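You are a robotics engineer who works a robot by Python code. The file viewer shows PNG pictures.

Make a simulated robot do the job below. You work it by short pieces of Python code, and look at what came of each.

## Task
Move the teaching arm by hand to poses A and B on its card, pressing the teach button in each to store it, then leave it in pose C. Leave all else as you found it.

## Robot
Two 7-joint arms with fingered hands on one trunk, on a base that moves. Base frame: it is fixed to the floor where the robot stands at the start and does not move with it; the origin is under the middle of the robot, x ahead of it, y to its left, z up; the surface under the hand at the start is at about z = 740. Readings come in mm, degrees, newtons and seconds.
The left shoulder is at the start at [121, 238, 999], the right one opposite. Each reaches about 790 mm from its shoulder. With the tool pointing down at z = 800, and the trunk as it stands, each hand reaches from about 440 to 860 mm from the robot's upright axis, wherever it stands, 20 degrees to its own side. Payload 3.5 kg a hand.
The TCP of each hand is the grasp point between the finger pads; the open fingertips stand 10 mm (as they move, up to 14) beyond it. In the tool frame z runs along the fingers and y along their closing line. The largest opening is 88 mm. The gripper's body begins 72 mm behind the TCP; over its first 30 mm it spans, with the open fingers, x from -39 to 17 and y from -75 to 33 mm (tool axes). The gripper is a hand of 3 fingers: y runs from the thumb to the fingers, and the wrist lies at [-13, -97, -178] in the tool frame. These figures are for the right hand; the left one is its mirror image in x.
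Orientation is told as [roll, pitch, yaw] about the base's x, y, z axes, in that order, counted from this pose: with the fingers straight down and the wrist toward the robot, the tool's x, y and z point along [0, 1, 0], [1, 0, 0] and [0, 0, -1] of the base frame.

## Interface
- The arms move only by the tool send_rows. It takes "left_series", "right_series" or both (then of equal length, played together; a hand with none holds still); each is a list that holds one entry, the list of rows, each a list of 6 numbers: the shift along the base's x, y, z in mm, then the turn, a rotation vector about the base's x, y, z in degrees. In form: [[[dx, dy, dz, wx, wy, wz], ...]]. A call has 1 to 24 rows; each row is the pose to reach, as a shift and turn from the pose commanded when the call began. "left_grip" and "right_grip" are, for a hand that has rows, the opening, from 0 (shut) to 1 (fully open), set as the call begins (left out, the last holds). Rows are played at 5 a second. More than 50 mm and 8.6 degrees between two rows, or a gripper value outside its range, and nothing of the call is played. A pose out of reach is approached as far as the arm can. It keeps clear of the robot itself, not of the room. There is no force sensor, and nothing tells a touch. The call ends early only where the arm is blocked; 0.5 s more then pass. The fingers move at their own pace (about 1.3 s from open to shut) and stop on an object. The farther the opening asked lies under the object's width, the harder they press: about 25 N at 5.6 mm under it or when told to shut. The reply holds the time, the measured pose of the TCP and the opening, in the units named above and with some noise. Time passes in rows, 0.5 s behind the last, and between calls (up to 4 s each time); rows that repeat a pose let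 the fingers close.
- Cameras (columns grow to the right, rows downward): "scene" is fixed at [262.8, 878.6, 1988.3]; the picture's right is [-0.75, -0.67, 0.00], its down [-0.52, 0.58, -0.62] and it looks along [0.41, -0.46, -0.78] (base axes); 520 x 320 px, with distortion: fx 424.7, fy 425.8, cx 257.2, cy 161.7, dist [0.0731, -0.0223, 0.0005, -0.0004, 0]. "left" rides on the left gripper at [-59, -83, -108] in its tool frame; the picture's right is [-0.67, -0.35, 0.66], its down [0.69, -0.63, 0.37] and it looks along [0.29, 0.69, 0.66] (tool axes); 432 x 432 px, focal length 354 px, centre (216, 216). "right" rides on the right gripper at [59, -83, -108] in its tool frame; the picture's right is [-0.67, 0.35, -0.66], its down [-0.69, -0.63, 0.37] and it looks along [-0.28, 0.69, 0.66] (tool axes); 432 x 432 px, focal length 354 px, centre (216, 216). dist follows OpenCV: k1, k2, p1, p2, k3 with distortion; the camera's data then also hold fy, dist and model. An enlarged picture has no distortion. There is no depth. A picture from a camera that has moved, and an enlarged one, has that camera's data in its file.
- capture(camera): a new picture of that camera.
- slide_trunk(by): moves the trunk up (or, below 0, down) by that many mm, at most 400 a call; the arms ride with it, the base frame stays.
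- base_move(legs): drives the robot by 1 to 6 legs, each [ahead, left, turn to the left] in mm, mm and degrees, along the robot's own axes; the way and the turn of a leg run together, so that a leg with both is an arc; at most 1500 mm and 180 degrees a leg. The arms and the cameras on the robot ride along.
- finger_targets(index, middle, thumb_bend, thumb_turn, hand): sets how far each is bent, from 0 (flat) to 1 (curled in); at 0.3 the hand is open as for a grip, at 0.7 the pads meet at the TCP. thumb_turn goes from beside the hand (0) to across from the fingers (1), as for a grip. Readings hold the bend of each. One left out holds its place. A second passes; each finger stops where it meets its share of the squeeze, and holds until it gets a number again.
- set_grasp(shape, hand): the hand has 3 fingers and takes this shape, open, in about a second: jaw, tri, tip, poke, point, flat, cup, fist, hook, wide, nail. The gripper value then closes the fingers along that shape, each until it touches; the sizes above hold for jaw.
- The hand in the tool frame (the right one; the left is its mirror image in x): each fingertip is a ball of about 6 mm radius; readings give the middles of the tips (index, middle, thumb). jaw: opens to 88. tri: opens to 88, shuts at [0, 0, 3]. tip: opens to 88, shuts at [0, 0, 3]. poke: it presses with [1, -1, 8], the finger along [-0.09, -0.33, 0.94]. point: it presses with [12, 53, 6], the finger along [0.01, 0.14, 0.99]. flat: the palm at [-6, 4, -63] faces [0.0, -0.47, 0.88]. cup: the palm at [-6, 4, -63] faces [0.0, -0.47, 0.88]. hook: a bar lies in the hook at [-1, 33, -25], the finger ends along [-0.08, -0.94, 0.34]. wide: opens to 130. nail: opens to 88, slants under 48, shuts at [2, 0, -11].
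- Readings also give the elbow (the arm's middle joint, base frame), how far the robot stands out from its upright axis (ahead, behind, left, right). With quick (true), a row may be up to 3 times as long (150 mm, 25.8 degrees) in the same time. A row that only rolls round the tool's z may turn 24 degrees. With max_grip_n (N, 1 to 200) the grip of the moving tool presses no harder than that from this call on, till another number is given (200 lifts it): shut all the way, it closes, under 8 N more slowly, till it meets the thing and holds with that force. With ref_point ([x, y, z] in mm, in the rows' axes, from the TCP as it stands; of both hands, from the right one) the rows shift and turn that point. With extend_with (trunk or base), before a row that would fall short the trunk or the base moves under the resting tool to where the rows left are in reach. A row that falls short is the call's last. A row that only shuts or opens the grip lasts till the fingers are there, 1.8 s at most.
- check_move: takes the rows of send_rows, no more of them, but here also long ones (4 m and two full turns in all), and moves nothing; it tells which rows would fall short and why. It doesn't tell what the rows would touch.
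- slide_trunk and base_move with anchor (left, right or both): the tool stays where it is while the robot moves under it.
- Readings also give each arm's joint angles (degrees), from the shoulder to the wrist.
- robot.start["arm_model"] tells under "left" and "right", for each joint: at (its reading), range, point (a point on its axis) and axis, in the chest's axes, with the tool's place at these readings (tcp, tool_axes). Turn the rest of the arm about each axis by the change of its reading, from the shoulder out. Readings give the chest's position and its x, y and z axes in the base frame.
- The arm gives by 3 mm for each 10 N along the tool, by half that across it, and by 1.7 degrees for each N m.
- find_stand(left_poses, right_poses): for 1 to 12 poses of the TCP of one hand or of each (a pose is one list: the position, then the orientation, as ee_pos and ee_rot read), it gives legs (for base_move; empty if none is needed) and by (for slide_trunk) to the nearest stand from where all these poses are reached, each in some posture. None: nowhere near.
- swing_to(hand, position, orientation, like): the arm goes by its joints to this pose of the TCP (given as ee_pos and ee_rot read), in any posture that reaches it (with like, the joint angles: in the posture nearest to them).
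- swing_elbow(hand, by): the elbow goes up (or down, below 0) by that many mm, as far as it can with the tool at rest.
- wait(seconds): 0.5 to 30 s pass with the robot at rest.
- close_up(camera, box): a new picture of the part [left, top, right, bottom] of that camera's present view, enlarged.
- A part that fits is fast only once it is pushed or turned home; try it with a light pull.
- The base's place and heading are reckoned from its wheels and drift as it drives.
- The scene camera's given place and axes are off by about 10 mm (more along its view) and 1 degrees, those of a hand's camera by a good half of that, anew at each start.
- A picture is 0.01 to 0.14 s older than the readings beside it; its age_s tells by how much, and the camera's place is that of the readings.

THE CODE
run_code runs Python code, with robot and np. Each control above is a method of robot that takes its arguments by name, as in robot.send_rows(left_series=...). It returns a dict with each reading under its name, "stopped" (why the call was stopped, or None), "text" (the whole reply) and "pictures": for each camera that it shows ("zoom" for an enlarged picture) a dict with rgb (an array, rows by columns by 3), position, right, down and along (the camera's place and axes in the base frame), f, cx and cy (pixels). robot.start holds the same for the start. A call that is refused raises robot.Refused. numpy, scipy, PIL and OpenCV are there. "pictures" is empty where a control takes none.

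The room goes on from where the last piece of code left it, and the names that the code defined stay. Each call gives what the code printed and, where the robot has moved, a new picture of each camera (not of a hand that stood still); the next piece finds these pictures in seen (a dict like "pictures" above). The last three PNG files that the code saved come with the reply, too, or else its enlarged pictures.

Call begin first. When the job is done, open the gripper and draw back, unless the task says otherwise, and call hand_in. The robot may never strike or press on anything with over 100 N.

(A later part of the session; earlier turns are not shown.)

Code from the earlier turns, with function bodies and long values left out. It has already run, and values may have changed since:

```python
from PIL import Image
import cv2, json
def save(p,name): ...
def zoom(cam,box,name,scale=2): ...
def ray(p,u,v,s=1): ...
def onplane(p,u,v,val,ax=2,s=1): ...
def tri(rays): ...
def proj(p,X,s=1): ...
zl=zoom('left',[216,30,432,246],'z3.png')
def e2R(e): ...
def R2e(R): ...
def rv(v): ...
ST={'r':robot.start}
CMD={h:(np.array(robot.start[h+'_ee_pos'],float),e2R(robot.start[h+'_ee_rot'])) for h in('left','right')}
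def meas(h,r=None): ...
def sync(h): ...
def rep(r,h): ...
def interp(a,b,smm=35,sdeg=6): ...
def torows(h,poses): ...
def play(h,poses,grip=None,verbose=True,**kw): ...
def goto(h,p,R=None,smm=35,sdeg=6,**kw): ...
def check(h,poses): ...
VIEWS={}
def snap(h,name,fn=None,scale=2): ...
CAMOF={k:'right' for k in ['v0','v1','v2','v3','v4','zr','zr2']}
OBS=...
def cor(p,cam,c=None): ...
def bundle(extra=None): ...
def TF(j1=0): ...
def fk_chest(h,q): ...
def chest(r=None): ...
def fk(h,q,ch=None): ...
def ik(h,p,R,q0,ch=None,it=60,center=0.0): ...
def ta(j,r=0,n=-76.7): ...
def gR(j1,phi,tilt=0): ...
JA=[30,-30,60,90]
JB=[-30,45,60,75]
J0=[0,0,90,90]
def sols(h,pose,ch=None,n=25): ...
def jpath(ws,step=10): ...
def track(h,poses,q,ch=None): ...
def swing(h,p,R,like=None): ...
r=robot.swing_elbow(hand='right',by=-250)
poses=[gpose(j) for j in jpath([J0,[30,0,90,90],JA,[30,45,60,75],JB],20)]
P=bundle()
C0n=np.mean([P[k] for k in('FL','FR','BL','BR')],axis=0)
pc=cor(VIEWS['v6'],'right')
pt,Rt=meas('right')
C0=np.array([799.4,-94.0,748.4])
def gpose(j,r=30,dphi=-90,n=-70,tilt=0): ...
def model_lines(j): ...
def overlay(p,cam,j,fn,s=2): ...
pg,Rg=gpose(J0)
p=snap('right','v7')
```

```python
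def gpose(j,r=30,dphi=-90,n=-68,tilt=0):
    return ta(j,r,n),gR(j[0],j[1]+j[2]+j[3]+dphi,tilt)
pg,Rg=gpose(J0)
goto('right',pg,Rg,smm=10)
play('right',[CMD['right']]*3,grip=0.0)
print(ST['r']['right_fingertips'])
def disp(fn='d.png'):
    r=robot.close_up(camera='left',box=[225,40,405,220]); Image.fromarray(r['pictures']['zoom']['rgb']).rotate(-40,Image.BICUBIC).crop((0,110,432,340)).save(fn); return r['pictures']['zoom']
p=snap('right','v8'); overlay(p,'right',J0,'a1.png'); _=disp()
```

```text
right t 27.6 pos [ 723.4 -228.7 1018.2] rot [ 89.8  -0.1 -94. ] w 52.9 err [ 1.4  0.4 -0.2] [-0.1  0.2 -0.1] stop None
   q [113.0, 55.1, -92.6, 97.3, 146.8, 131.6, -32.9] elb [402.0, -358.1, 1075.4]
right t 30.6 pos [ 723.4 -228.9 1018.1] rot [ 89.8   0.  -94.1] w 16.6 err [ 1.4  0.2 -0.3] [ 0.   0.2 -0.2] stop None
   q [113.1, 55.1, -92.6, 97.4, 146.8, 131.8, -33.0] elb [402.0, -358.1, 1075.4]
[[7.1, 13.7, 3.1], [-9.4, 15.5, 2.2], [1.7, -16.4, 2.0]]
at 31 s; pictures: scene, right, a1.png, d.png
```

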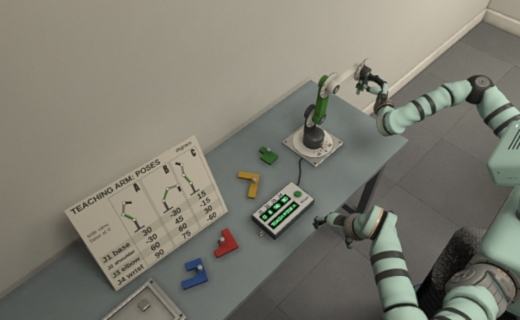

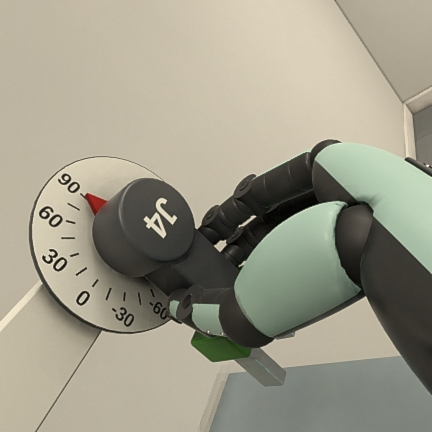

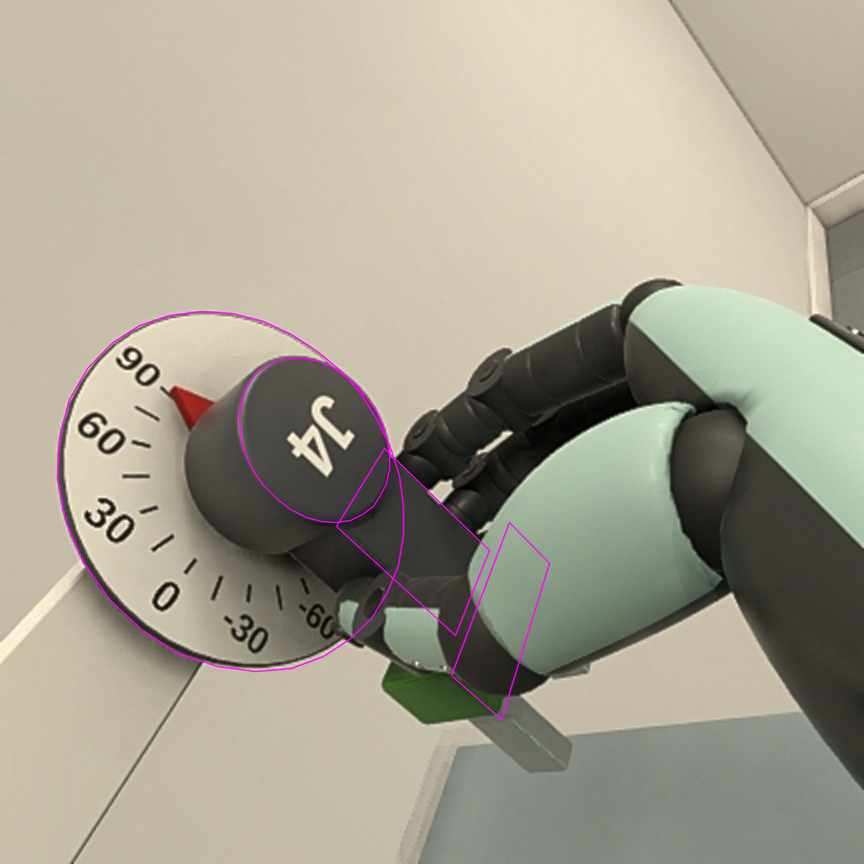

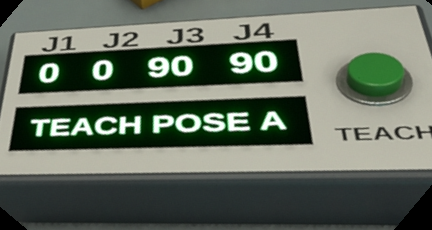

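```python
JCMD=np.array(J0,float); GP=dict(r=30,dphi=-90,n=-68,tilt=0)
def guide(ws,step=2.0,h='right',look=True):
    global JCMD
    js=jpath([JCMD]+list(ws),step)[1:]
    poses=[gpose(j,**GP) for j in js]
    r=play(h,poses+[poses[-1]]); JCMD=js[-1]
    print('   tips',r[h+'_fingertips'])
    if look:
        disp()
    return r
guide([[12,0,90,90]])
```

```text
right t 32.1 pos [ 750.8 -242.3 1018.9] rot [ 90.    0.2 -82.1] w 16.4 err [-1.  -0.1  0.5] [ 0.2  0.  -0.2] stop None
   q [102.0, 61.2, -79.3, 97.4, 151.2, 105.8, -26.3] elb [382.8, -395.2, 1041.2]
   tips [[7.7, 13.6, 3.0], [-9.4, 15.5, 2.2], [1.7, -16.4, 2.0]]
at 32 s; pictures: scene, right, d.png
```

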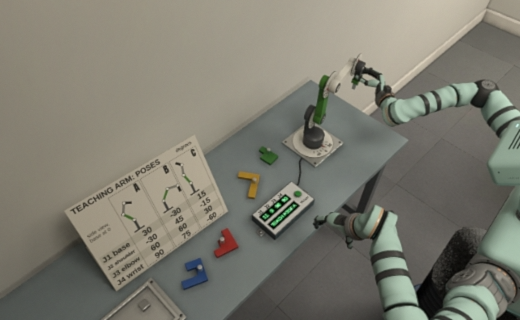

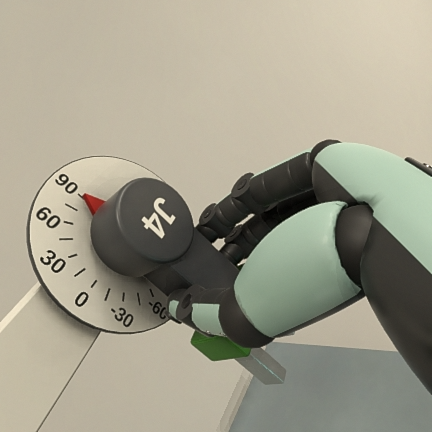

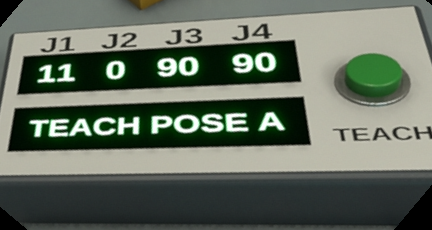

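```python
guide([[30.7,0,90,90]]); disp('d1.png')
guide([[30.3,-10,80,90]])
```

```text
right t 34.7 pos [ 802.6 -250.6 1019.5] rot [ 89.8  -0.2 -63.4] w 17.2 err [ 0.8 -1.   1.1] [-0.3  0.1 -0.2] stop None
   q [94.2, 64.5, -70.1, 87.2, 163.0, 63.3, -14.5] elb [367.3, -417.1, 1017.3]
   tips [[1.3, 13.2, 3.2], [-9.4, 15.5, 2.2], [-0.2, -16.1, 2.0]]
right t 37.1 pos [ 790.4 -227.5 1067.1] rot [ 90.1 -20.  -63.8] w 17.1 err [ 1.2 -1.1  1.4] [ 0.  -0.1 -0.2] stop None
   q [97.8, 64.8, -72.6, 90.0, 149.8, 67.5, -24.0] elb [368.3, -417.4, 1035.6]
   tips [[6.3, 14.8, 2.2], [-9.4, 15.5, 2.2], [1.1, -16.3, 2.3]]
at 37 s; pictures: scene, right, d1.png, d.png
```

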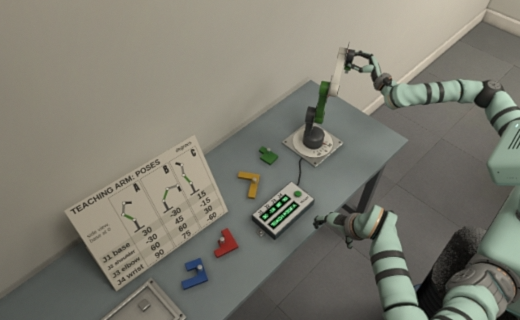

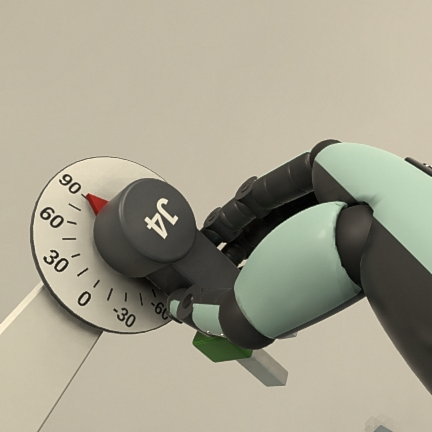

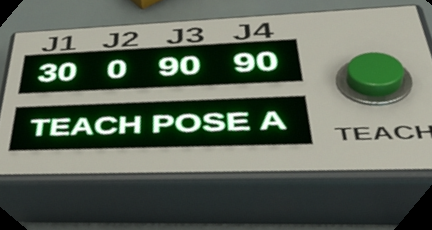

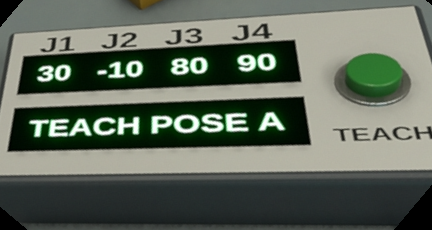

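```python
guide([[30.2,-30,60,90]],step=2.0)
```

```text
right t 41.5 pos [ 746.3 -139.2 1132.1] rot [ 90.3 -59.8 -63.8] w 17.1 err [ 0.8 -0.7 -1.1] [ 0.2 -0.   0.2] stop None
   q [107.3, 63.7, -80.7, 95.4, 129.0, 69.6, -44.5] elb [379.3, -402.9, 1064.4]
   tips [[6.3, 14.8, 2.2], [-9.4, 15.5, 2.2], [1.1, -16.3, 2.3]]
at 41 s; pictures: scene, right, d.png
```

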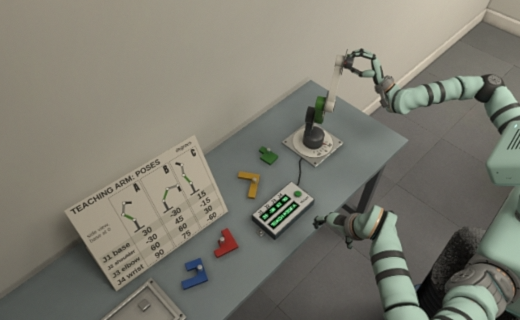

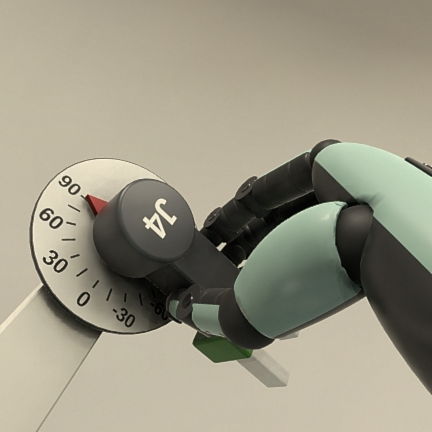

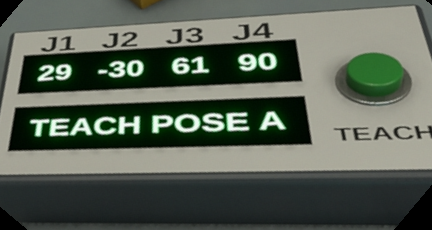

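```python
guide([[31.4,-30,59.2,90]],step=0.6)
```

```text
right t 42.3 pos [ 747.3 -137.9 1134.7] rot [ 89.7 -60.6 -62.3] w 17.1 err [1.5 0.3 0.2] [ 0.1  0.2 -0.1] stop None
   q [107.3, 64.2, -80.6, 95.4, 128.8, 67.5, -43.1] elb [378.0, -402.3, 1064.9]
   tips [[6.3, 14.8, 2.2], [-9.1, 15.2, 1.9], [1.1, -16.3, 2.3]]
at 42 s; pictures: scene, d.png
```

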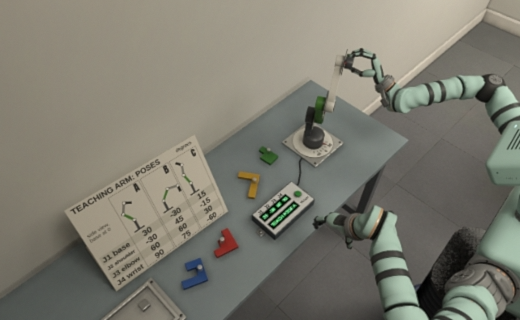

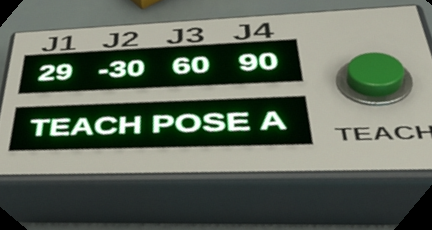

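```python
guide([[32.8,-30,59.2,90]],step=0.6)
```

```text
right t 43.5 pos [ 747.6 -138.2 1134.8] rot [ 89.7 -60.6 -60.9] w 17.1 err [0.7 1.3 0.3] [ 0.1  0.2 -0.1] stop None
   q [107.0, 64.6, -80.4, 94.9, 128.4, 65.5, -40.9] elb [374.2, -405.5, 1064.0]
   tips [[6.3, 14.8, 2.2], [-9.4, 14.4, 1.6], [1.1, -16.3, 2.3]]
at 44 s; pictures: scene, d.png
```

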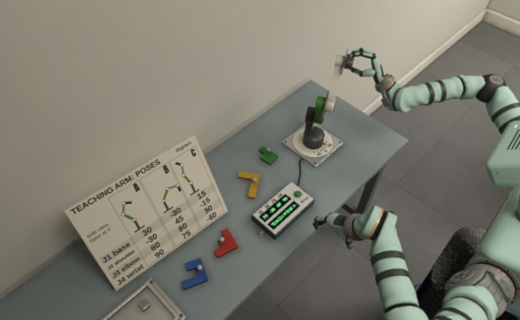

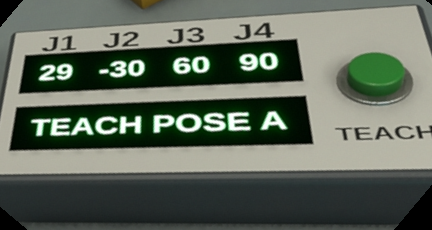

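```python
guide([[31.2,-30,59.2,90],[31.3,-12,78,90]],step=2.5); disp('d1.png')
guide([[31.5,-30,59.2,90]],step=2.0)
```

```text
right t 47.3 pos [ 788.6 -216.  1074. ] rot [ 90.  -24.4 -62.3] w 16.9 err [ 0.4  4.1 -0.4] [-0.4 -0.2  0.3] stop None
   q [100.3, 65.5, -75.5, 90.1, 148.0, 65.7, -23.4] elb [370.1, -414.8, 1039.2]
   tips [[3.6, 11.5, 2.5], [-9.3, 13.4, 1.9], [0.4, -18.5, 1.4]]
right t 51.4 pos [ 746.2 -139.6 1134.5] rot [ 89.8 -60.7 -62.6] w 16.0 err [ 0.3 -1.3 -0. ] [ 0.   0.1 -0.4] stop None
   q [106.7, 64.0, -80.2, 95.1, 128.5, 67.6, -43.3] elb [377.8, -402.7, 1068.3]
   tips [[7.8, 13.4, 3.6], [-8.3, 13.4, 3.0], [1.7, -16.9, 1.4]]
at 51 s; pictures: scene, d1.png, d.png
```

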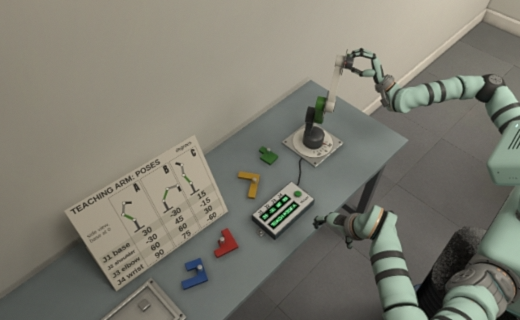

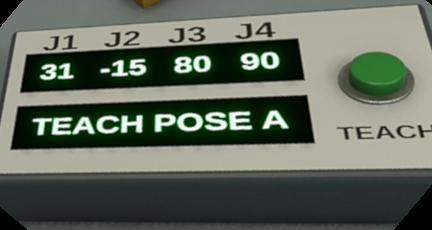

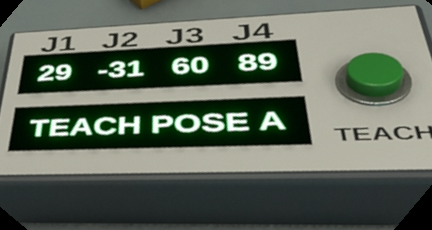

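```python
guide([[31.5,-28.7,58.7,90.5]],step=0.6)
```

```text
right t 52.2 pos [ 748.2 -141.1 1135.3] rot [ 90.2 -59.6 -62.2] w 16.0 err [0.3 1.3 0.5] [-0.  -0.1  0.4] stop None
   q [106.4, 64.2, -79.8, 94.8, 128.8, 66.9, -41.9] elb [375.4, -403.8, 1061.6]
   tips [[7.8, 13.4, 3.6], [-8.3, 13.4, 3.0], [1.7, -16.9, 1.4]]
at 52 s; pictures: scene, d.png
```

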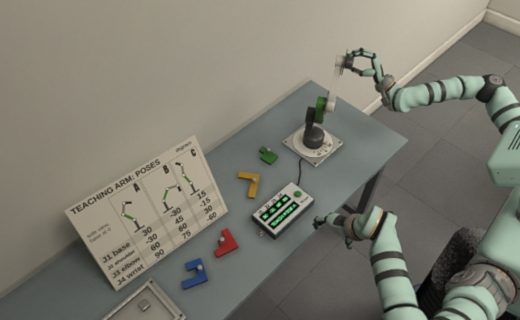

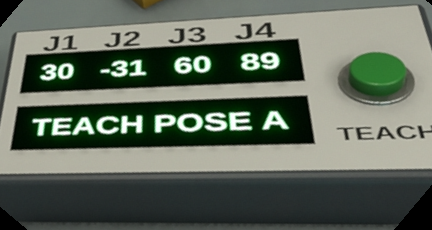

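```python
guide([[31.2,-28.0,58.3,92]],step=0.6); disp('d1.png')
play('right',[CMD['right']]*3,grip=0.6)
disp()
```

```text
right t 53.1 pos [ 749.1 -140.8 1134.3] rot [ 89.9 -58.3 -62.5] w 16.4 err [ 0.6  2.9 -0.2] [-0.6 -0.2  0.1] stop None
   q [106.4, 64.0, -79.6, 94.9, 129.9, 67.5, -42.4] elb [375.4, -403.8, 1061.6]
   tips [[2.3, 12.6, 2.9], [-8.3, 13.4, 3.0], [-0.1, -17.3, 2.1]]
right t 55.1 pos [ 748.3 -144.1 1135.1] rot [ 89.5 -57.8 -62.1] w 51.3 err [-0.2 -0.4  0.6] [-0.2  0.2  0.2] stop None
   q [106.5, 64.2, -79.5, 95.0, 130.6, 67.4, -42.4] elb [374.2, -402.6, 1064.2]
at 55 s; pictures: scene, right, d1.png, d.png
```

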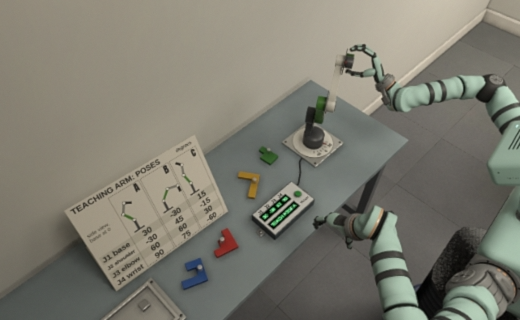

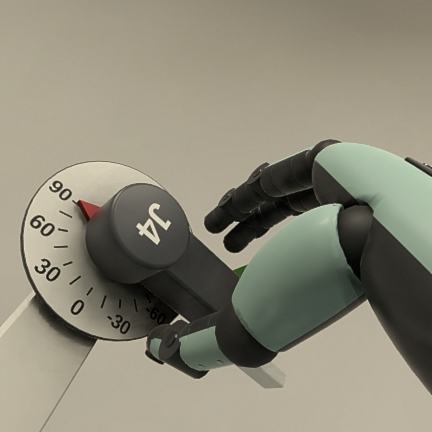

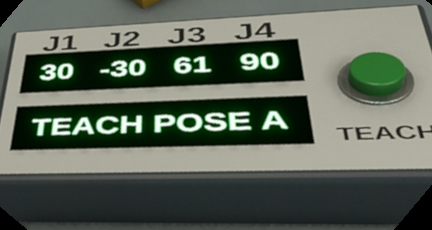

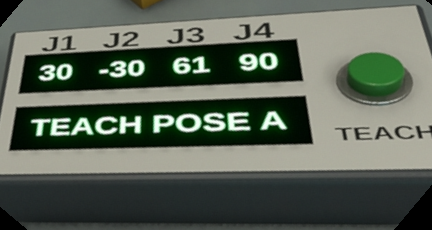

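```python
JCMD=np.array([30,-30,60.8,90.])
goto('right',*gpose(JCMD,**GP),smm=5)
play('right',[CMD['right']]*2,grip=0.0); disp('d1.png')
guide([[30.2,-29.8,59.6,90]],step=0.5); disp('d2.png')
play('right',[CMD['right']]*3,grip=0.6)
disp()
```

```text
right t 56.0 pos [ 745.9 -140.7 1131.9] rot [ 89.9 -59.1 -63.7] w 51.3 err [-0.1 -1.1  0. ] [0.1 0.1 0.1] stop None
   q [106.3, 63.6, -79.8, 95.8, 129.3, 69.9, -45.1] elb [377.5, -404.6, 1063.4]
right t 58.3 pos [ 746.2 -140.2 1132.1] rot [ 89.9 -59.1 -63.8] w 19.8 err [ 0.2 -0.6  0.2] [0.1 0.1 0. ] stop None
   q [106.4, 63.5, -79.8, 95.7, 129.4, 70.0, -45.1] elb [377.6, -403.4, 1062.4]
right t 59.2 pos [ 746.2 -140.8 1131.9] rot [ 90.2 -60.1 -63.9] w 19.0 err [ 0.6 -2.2 -1.9] [ 0.1 -0.  -0. ] stop None
   q [106.4, 63.6, -79.9, 95.7, 128.8, 69.6, -45.3] elb [378.7, -402.4, 1064.2]
   tips [[5.3, 17.3, 2.7], [-9.6, 17.6, 3.7], [0.8, -13.9, 2.2]]
right t 61.0 pos [ 745.2 -139.4 1134.3] rot [ 90.1 -60.1 -64. ] w 52.6 err [-0.4 -0.8  0.5] [ 0.1 -0.  -0.2] stop None
   q [106.4, 63.6, -79.9, 95.6, 128.8, 69.6, -45.3] elb [378.7, -402.4, 1064.2]
at 61 s; pictures: scene, right, d1.png, d2.png, d.png
```

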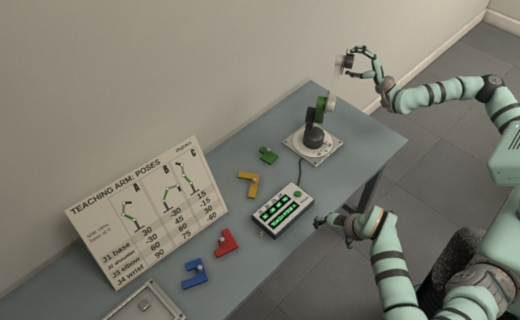

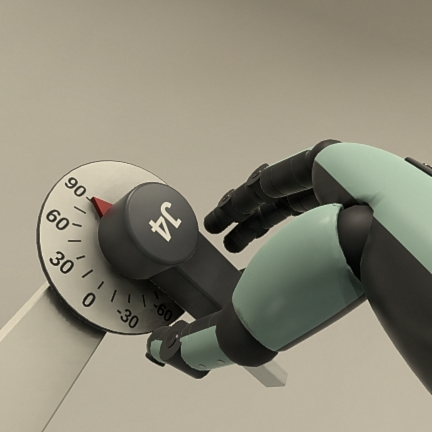

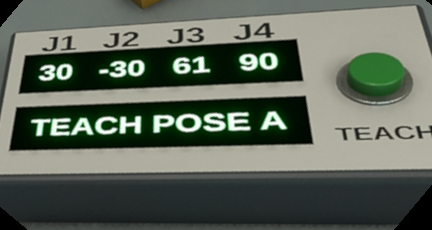

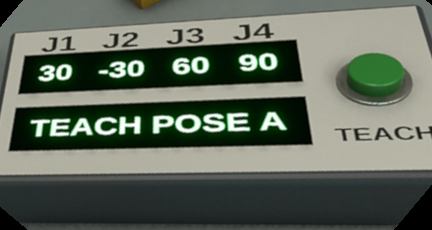

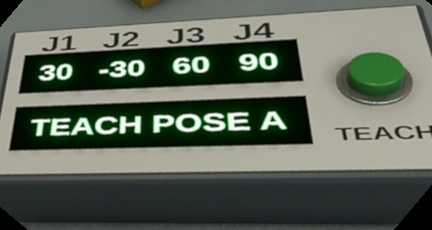

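```python
p_,R_=CMD['right']; goto('right',p_-R_[:,2]*45,R_,smm=15)
zb=zoom('scene',[250,170,330,240],'z1.png'); VIEWS['zb']=zb; CAMOF['zb']='scene'
VIEWS['zl']=zl; CAMOF['zl']='left'
r=robot.set_grasp(shape='poke',hand='left'); ST['r']=r; print(r['left_fingertips'],r['left_grip_width'],r['left_bend'])
sync('left')
print(check('left',[(np.array([600,170,900.]),e2R([0,0,0])),(np.array([700,130,830.]),e2R([0,0,0])),(np.array([700,130,780.]),e2R([0,0,0]))]))
```

```text
right t 62.1 pos [ 706.8 -159.1 1134.6] rot [ 90.1 -60.1 -64. ] w 52.6 err [ 1.6 -0.6  0.8] [ 0.1 -0.  -0.2] stop None
   q [106.0, 71.4, -79.6, 107.0, 129.3, 73.6, -48.5] elb [352.4, -432.8, 1070.9]
[[-1.5, 4.6, 4.1], [8.3, -2.9, -34.5], [-8.3, 1.9, -33.1]] 0.0 [0.68, 0.89, 1.0, 0.94]
every row is in reach
left fingertips at the last pose, as now bent (base frame): [[703.0, 130.0, 777.0], [695.0, 139.0, 815.0], [700.0, 122.0, 814.0]]
at 64 s; pictures: scene, right, left, z1.png
```

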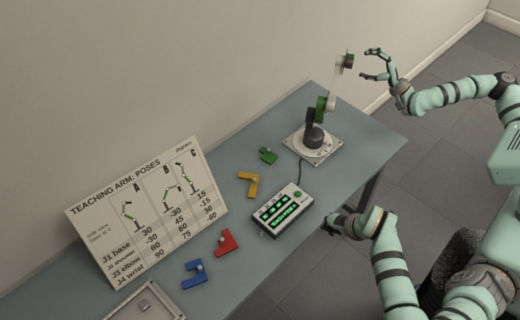

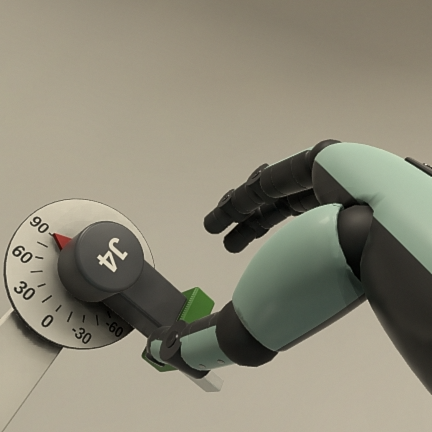

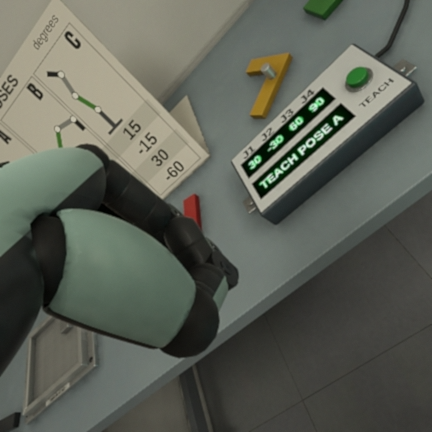

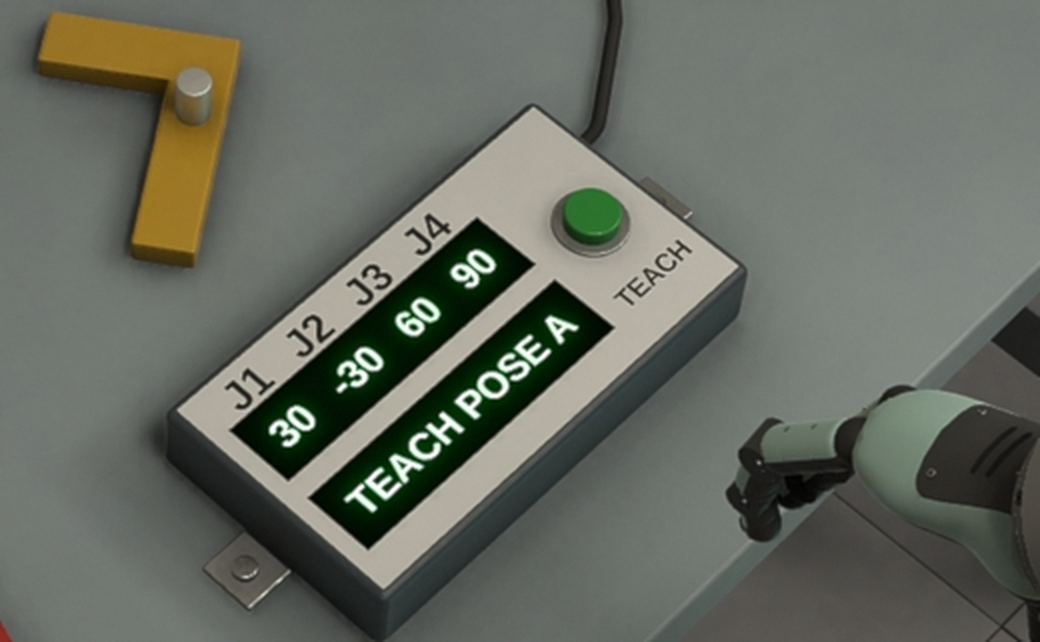

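```python
OBS['zb']={'btn':(592,210),'d1':(479,217),'d2':(536,264),'d3':(555,280),'d4':(615,327),'d5':(369,550),'d6':(230,431),'yk':(194,82)}
OBS['zl']={'btn':(566,180),'d1':(430,227),'d2':(483,273),'d3':(503,291),'d4':(562,343),'d5':(183,679),'d6':(100,540),'yk':(200,149)}
B,_=tri([ray(cor(zb,'scene'),592,210,2),ray(zl,566,180,2)]); print(B,_)
goto('left',[610,190,900.],[0,0,0])
p=snap('left','l1','a1.png'); CAMOF['l1']='left'
goto('left',[B[0]-10,B[1]+30,B[2]+70],[0,0,0])
p=snap('left','l2','a2.png'); CAMOF['l2']='left'
```

```text
[685.5 153.3 782.4] [0.2, 0.2]
left t 66.1 pos [608.8 191.8 901.3] rot [ 0.1 -0.1  0.1] w 0.0 err [-1.2  1.8  1.3] [ 0.1 -0.1  0.1] stop None
   q [81.3, 61.9, -37.9, 109.5, 93.8, -112.6, 92.8] elb [360.0, 427.5, 975.8]
left t 67.2 pos [672.5 183.3 854.1] rot [0.1 0.  0.1] w 0.0 err [-3.  -0.   1.7] [0.1 0.  0.1] stop None
   q [79.9, 52.1, -39.5, 93.7, 80.6, -103.0, 80.2] elb [381.7, 394.8, 945.2]
at 67 s; pictures: scene, left, a1.png, a2.png
```

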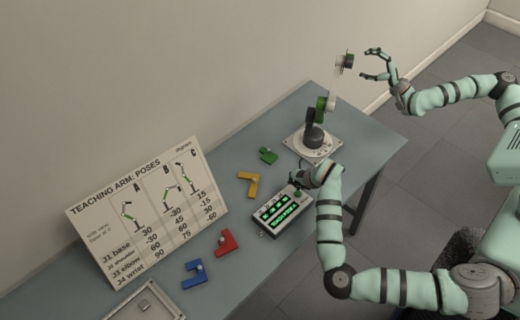

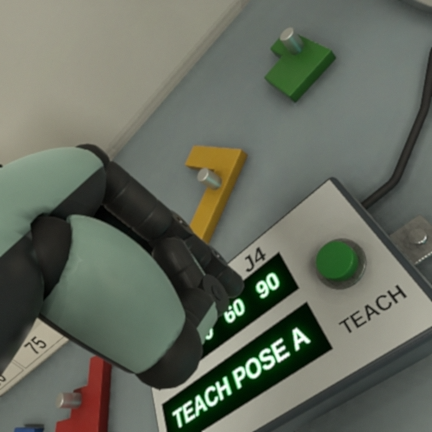

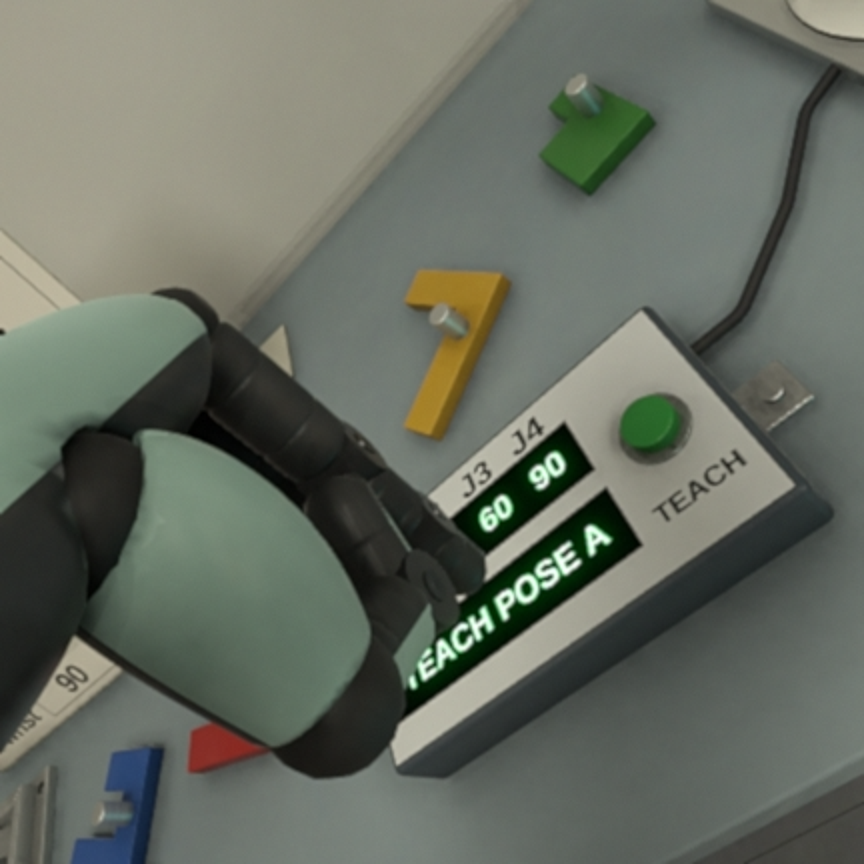

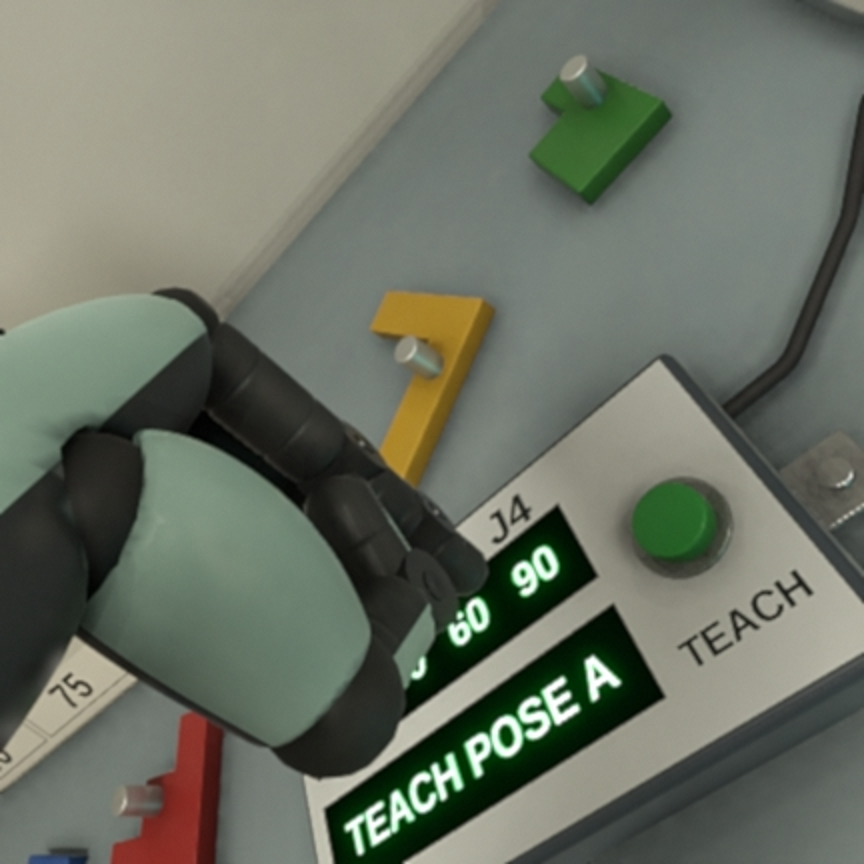

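```python
OBS['l1']={'btn':(648,421),'d1':(566,422),'d2':(595,468),'d3':(607,488),'d4':(642,545),'yk':(440,315),'gk':(577,85)}
OBS['l2']={'btn':(670,519),'d1':(557,504),'d2':(598,576),'d3':(614,603),'d4':(665,697),'yk':(407,351),'gk':(573,69)}
P=bundle()
B=P['btn']
pc=cor(VIEWS['l2'],'left'); pt,Rt=meas('left')
print(proj(pc,pt+Rt@np.array(ST['r']['left_fingertips'][0]),2),proj(VIEWS['l2'],pt+Rt@np.array(ST['r']['left_fingertips'][0]),2),ST['r']['left_fingertips'])
```

```text
right [2.81, 2.42, -6.18, -0.05, 0.1, 0.02]
left [2.86, 1.33, -4.85, 0.21, -1.26, 1.2]
scene [-10.03, 1.29, 2.46, 0.23, 1.43, 0.43]
BL [880.1 -25.8 747.5] [2.2 1.6 2. ]
BR [ 870.3 -172.7  747.5] [2.3 1.8 2. ]
FL [732.1 -15.8 747.5] [1.5 1.2 2. ]
FR [ 721.5 -163.1  747.5] [1.4 1.5 1.9]
J2 [776.7 -92.9 889.1] [1.6 1.2 1.6]
J3 [ 749.2  -90.9 1048.4] [2.  1.2 1.3]
J4 [ 712.9 -228.  1049.1] [1.1 0.8 0.8]
btn [687.6 154.9 779.2] [2.8 2.1 2.9]
d1 [721.3 181.6 774.1] [2.9 2.1 3. ]
d2 [692.4 183.9 773.6] [2.8 2.1 2.9]
d3 [682.7 184.8 772.8] [2.8 2.1 2.9]
d4 [652.9 187.4 773.6] [2.8 2.2 2.8]
d5 [662.  318.8 778.8] [3.9 2.2 4.1]
d6 [730.4 313.5 779.5] [3.9 2.2 4. ]
f_l [ 719.6 -213.3  957.3] [1.5 0.8 1.3]
f_r [ 718.7 -244.   956.9] [1.5 0.8 1.3]
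g_bl [ 713.7 -208.1  986.5] [1.2 0.8 1. ]
g_br [ 710.9 -248.4  986.5] [1.2 0.8 1. ]
g_tl [ 715.4 -208.  1000. ] [1.2 0.8 1. ]
g_tlb [ 736.3 -209.8 1000.3] [1.3 0.8 1. ]
g_tr [ 711.2 -248.2 1000.3] [1.2 0.8 1. ]
g_trb [ 734.6 -250.   999.6] [1.8 0.8 1.3]
gk [892.5  60.4 769.5] [3.5 1.7 3.2]
l_l [ 715.5 -217.7 1002.1] [1.2 0.8 0.9]
l_r [ 714.3 -239.9 1002. ] [1.2 0.8 1. ]
p1 [751.  -92.6 747.3] [4.  1.9 4.5]
p4 [ 734.3 -230.2 1074.9] [1.2 0.8 0.9]
tc [1027.5 -393.7  737.8] [5.4 3.6 5.2]
yk [844.1 201.  771.8] [3.1 2.1 3.3]
rms 0.6402111014008476 max 2.905179037272319
[459.8 556.4] [455.7 564.5] [[-1.9, 0.4, 1.8], [7.6, -3.5, -39.1], [-5.8, -3.1, -35.2]]
at 67 s; pictures: none, as the robot has not moved
```

```python
BT=np.array([687.5,156.5,779+8.])
goto('left',BT+[0,0,35],[0,0,0],smm=20)
goto('left',BT+[0,0,12],[0,0,0],smm=8)
p=snap('left','l3','a1.png'); CAMOF['l3']='left'
pc=cor(p,'left'); print(proj(pc,B,2))
z=zoom('scene',[260,160,330,220],'z1.png')
```

```text
left t 68.4 pos [685.5 157.  823.5] rot [ 0.1 -0.1  0.1] w 0.0 err [-2.   0.5  1.5] [ 0.1 -0.1  0.1] stop None
   q [79.8, 46.5, -42.0, 89.2, 74.6, -99.7, 79.8] elb [391.5, 365.8, 928.4]
left t 69.4 pos [686.6 157.2 799.1] rot [ 0.  -0.1  0.1] w 0.0 err [-0.9  0.7  0.1] [ 0.  -0.1  0.1] stop None
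   q [77.5, 45.8, -42.7, 88.7, 71.3, -96.5, 78.6] elb [386.7, 368.1, 918.3]
[517.7 560.3]
at 69 s; pictures: scene, left, a1.png, z1.png
```

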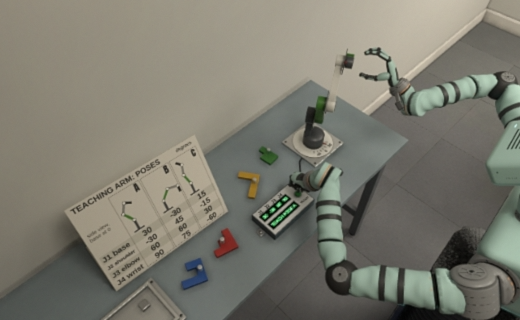

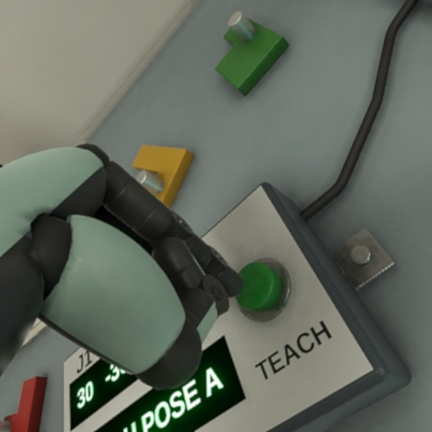

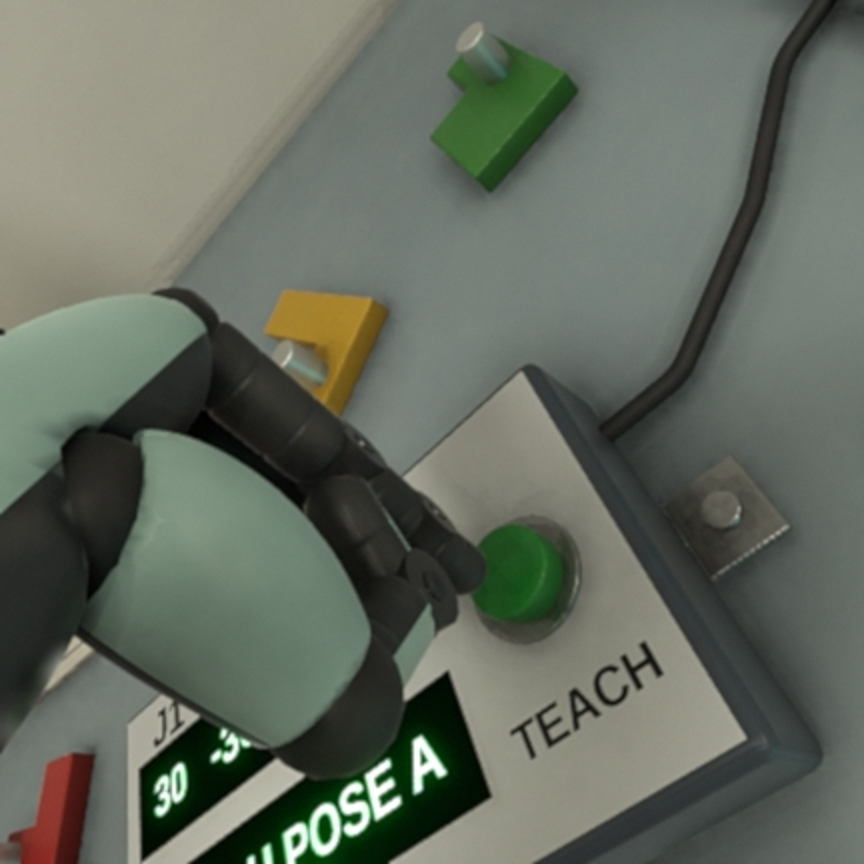

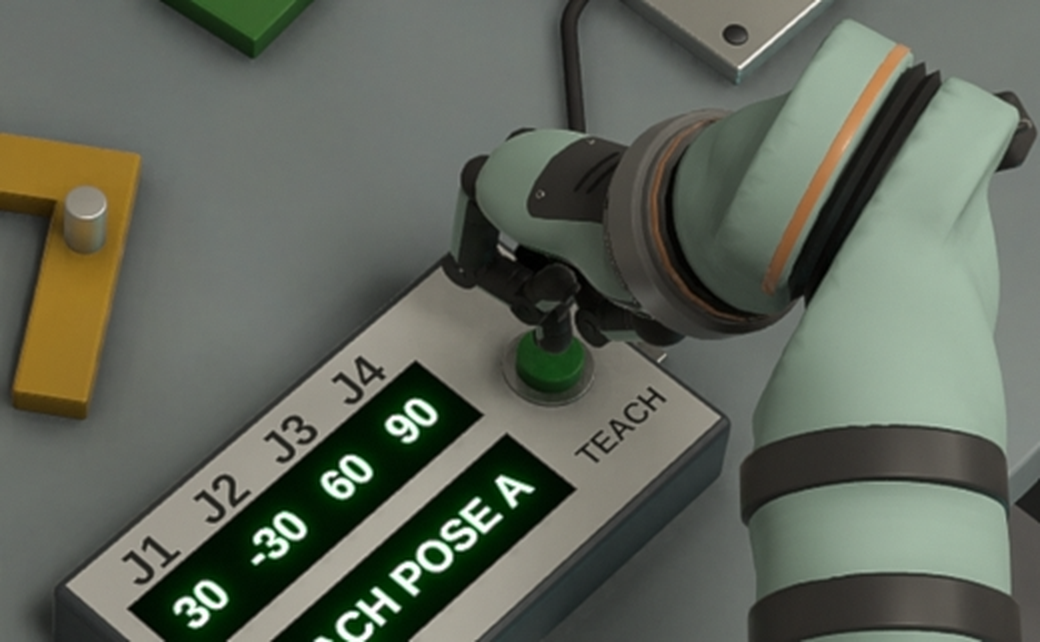

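```python
BT=np.array([686.8,157.5,787.])
def sdisp(fn='s.png'):
    r=robot.close_up(camera='scene',box=[245,175,325,240]); im=Image.fromarray(r['pictures']['zoom']['rgb']); im.save(fn)
goto('left',BT+[0,0,-5],smm=3)
print(ST['r']['left_fingertips'])
sdisp(); p=snap('left','l4','a1.png')
```

```text
left t 70.8 pos [686.4 158.6 787.2] rot [-0.1 -0.5  0.2] w 0.0 err [-0.4  1.1  5.2] [-0.1 -0.5  0.2] stop None
   q [76.1, 45.5, -42.9, 88.5, 69.2, -94.4, 78.0] elb [382.8, 370.6, 909.0]
[[-1.9, 0.4, 1.8], [7.6, -3.5, -39.1], [-5.8, -3.1, -35.2]]
at 71 s; pictures: scene, left, s.png, a1.png
```

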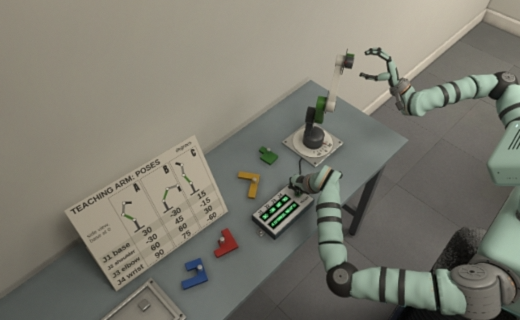

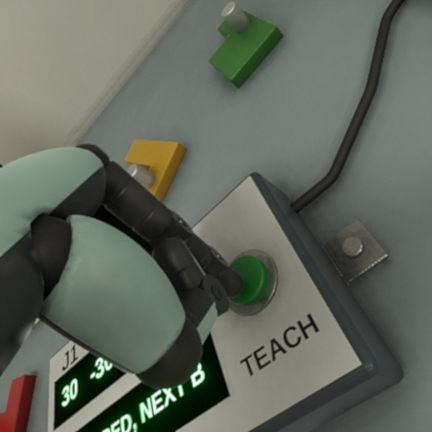

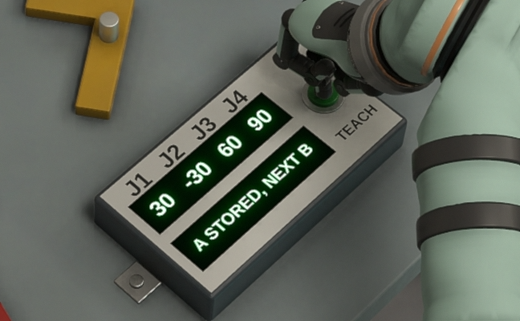

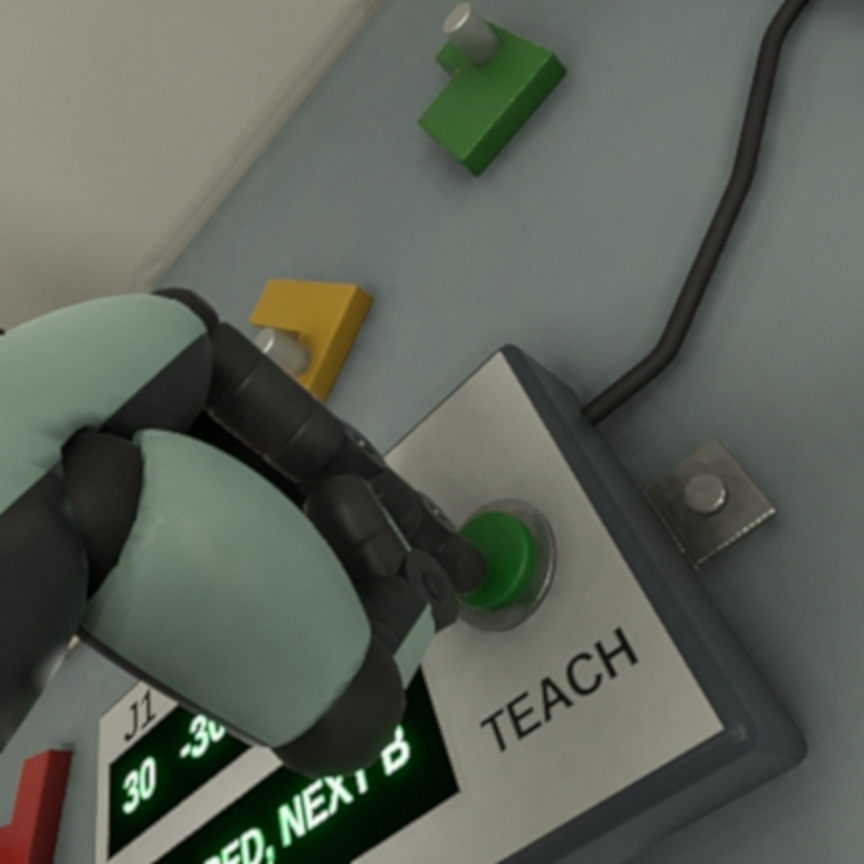

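```python
goto('left',BT+[0,0,50],smm=20)
LV=np.array([471.1,305.7,959.6])
goto('left',[610,200,900.],[0,0,0],verbose=False); goto('left',LV,[0,0,0])
disp()
for W_ in ([JA,[30,0,90,90],[0,20,75,85],JB],[JA,[30,45,60,75],JB]):
  for tl in (0,20,-20):
    poses=[gpose(j,tilt=tl) for j in jpath(W_,12)]
    print(len(poses),tl,check('right',poses).split('\n')[0])
```

```text
left t 71.9 pos [686.4 158.2 838.5] rot [ 0.  -0.1  0.1] w 0.0 err [-0.4  0.7  1.5] [ 0.  -0.1  0.1] stop None
   q [81.0, 47.0, -41.2, 89.4, 76.5, -101.6, 80.1] elb [391.8, 369.3, 935.0]
left t 75.0 pos [471.9 303.4 958.8] rot [0.  0.  0.1] w 0.0 err [ 0.8 -2.3 -0.8] [-0.   0.   0.1] stop None
   q [46.2, 112.4, -5.5, 131.2, 113.2, -80.3, 77.3] elb [164.5, 516.4, 1117.3]
12 0 every row is in reach
12 20 every row is in reach
12 -20 every row is in reach
13 0 every row is in reach
13 20 every row is in reach
13 -20 every row is in reach
at 75 s; pictures: scene, left, d.png
```

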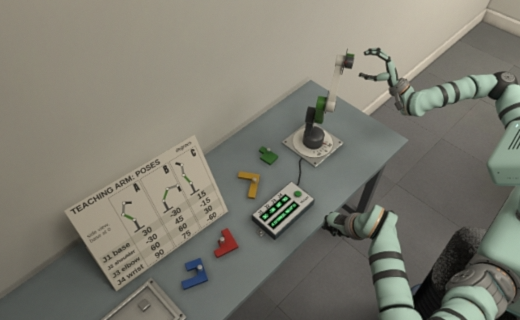

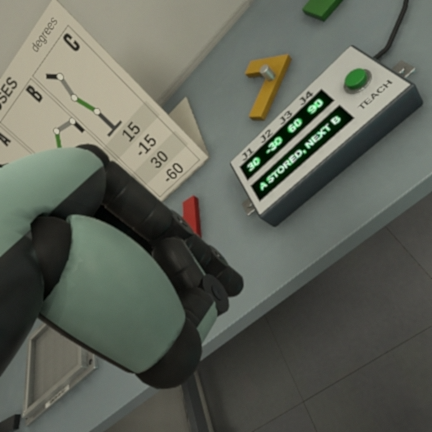

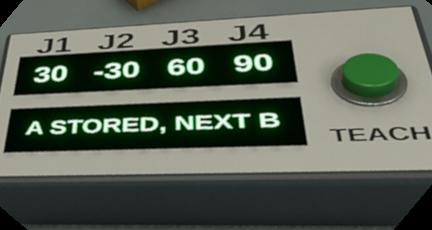

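```python
JCMD=np.array([30,-30,60.2,90.])
goto('right',*gpose(JCMD,**GP),smm=12)
play('right',[CMD['right']]*2,grip=0.0); disp('d1.png')
guide([[28,0,70,85]],step=2.0)
```

```text
right t 76.8 pos [ 745.6 -138.4 1132.1] rot [ 89.8 -59.5 -63.7] w 52.6 err [ 0.1  0.2 -0.8] [0.2 0.2 0. ] stop None
   q [107.1, 63.6, -80.7, 95.6, 129.3, 70.0, -44.9] elb [375.6, -401.3, 1066.2]
right t 79.5 pos [ 746.  -138.5 1132.4] rot [ 89.9 -59.6 -63.8] w 18.5 err [ 0.5  0.1 -0.5] [0.2 0.1 0. ] stop None
   q [107.2, 63.6, -80.7, 95.6, 129.3, 70.0, -44.9] elb [375.6, -401.3, 1066.2]
right t 83.9 pos [ 796.4 -249.6 1069.4] rot [ 90.1 -25.1 -65.5] w 17.8 err [0.2 3.8 0.3] [-0.1 -0.1  0.4] stop None
   q [98.4, 66.3, -75.1, 87.2, 146.3, 65.0, -22.4] elb [363.7, -420.0, 1038.5]
   tips [[4.9, 14.9, 3.3], [-9.3, 15.6, 3.6], [-0.6, -14.7, 1.9]]
at 84 s; pictures: scene, right, d1.png, d.png
```

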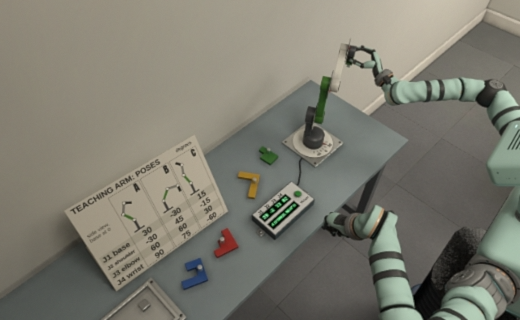

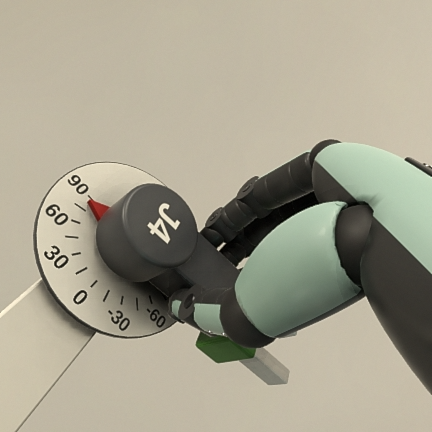

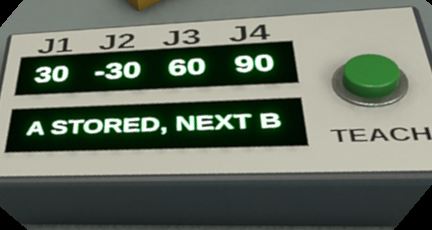

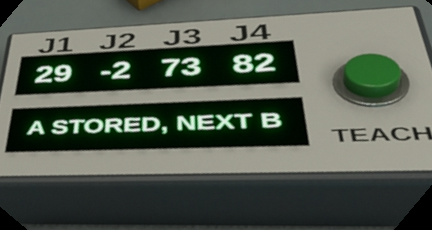

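```python
guide([[10,45,60,75]],step=2.0)
```

```text
right t 88.9 pos [ 759.3 -344.4  935.3] rot [ 89.8  -0.8 -83.7] w 15.9 err [ 1.1  3.8 -0. ] [-0.8  0.1  0.2] stop None
   q [86.1, 68.0, -75.3, 92.8, 147.2, 90.1, -12.9] elb [350.5, -443.5, 993.4]
   tips [[4.8, 13.1, 3.6], [-9.6, 16.2, 3.0], [-0.9, -16.6, 2.3]]
at 89 s; pictures: scene, right, d.png
```

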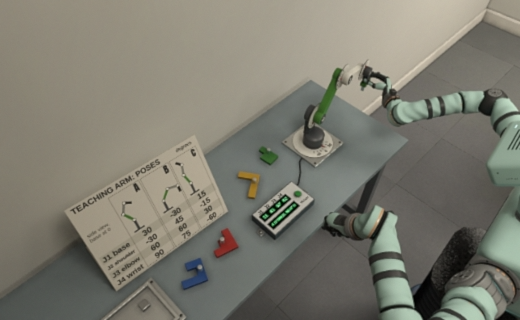

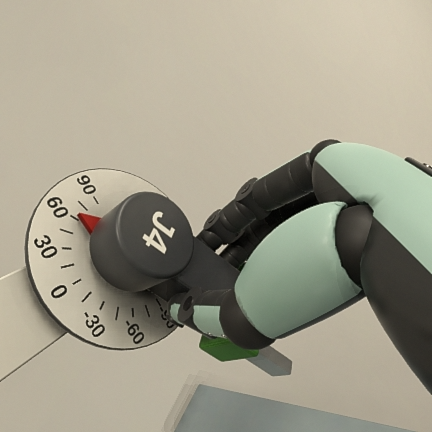

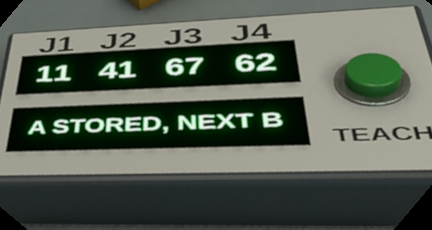

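```python
play('right',[CMD['right']]*2,grip=0.72); disp('d1.png')
JCMD=np.array([11,41,67,62.]); GP=dict(r=-1,dphi=-85,n=-68,tilt=0)
p_,R_=gpose(JCMD,**GP); print(p_,CMD['right'][0])
goto('right',p_,R_,smm=8,sdeg=3)
p=snap('right','v9'); overlay(p,'right',JCMD,'a1.png')
```

```text
right t 90.5 pos [ 758.4 -348.5  935.9] rot [ 89.9   0.  -83.8] w 60.9 err [ 0.2 -0.3  0.6] [-0.   0.1  0.1] stop None
   q [86.0, 68.4, -75.0, 92.9, 147.8, 89.8, -12.5] elb [348.4, -442.7, 995.2]
[ 761.3 -338.5  966.9] [ 758.2 -348.2  935.3]
right t 92.0 pos [ 759.9 -340.   966.6] rot [ 90.   -4.7 -82.9] w 60.8 err [-1.4 -1.5 -0.3] [ 0.3  0.  -0. ] stop None
   q [88.5, 69.0, -74.7, 93.9, 146.9, 90.0, -17.9] elb [347.2, -443.6, 1002.7]
at 92 s; pictures: scene, right, d1.png, a1.png
```

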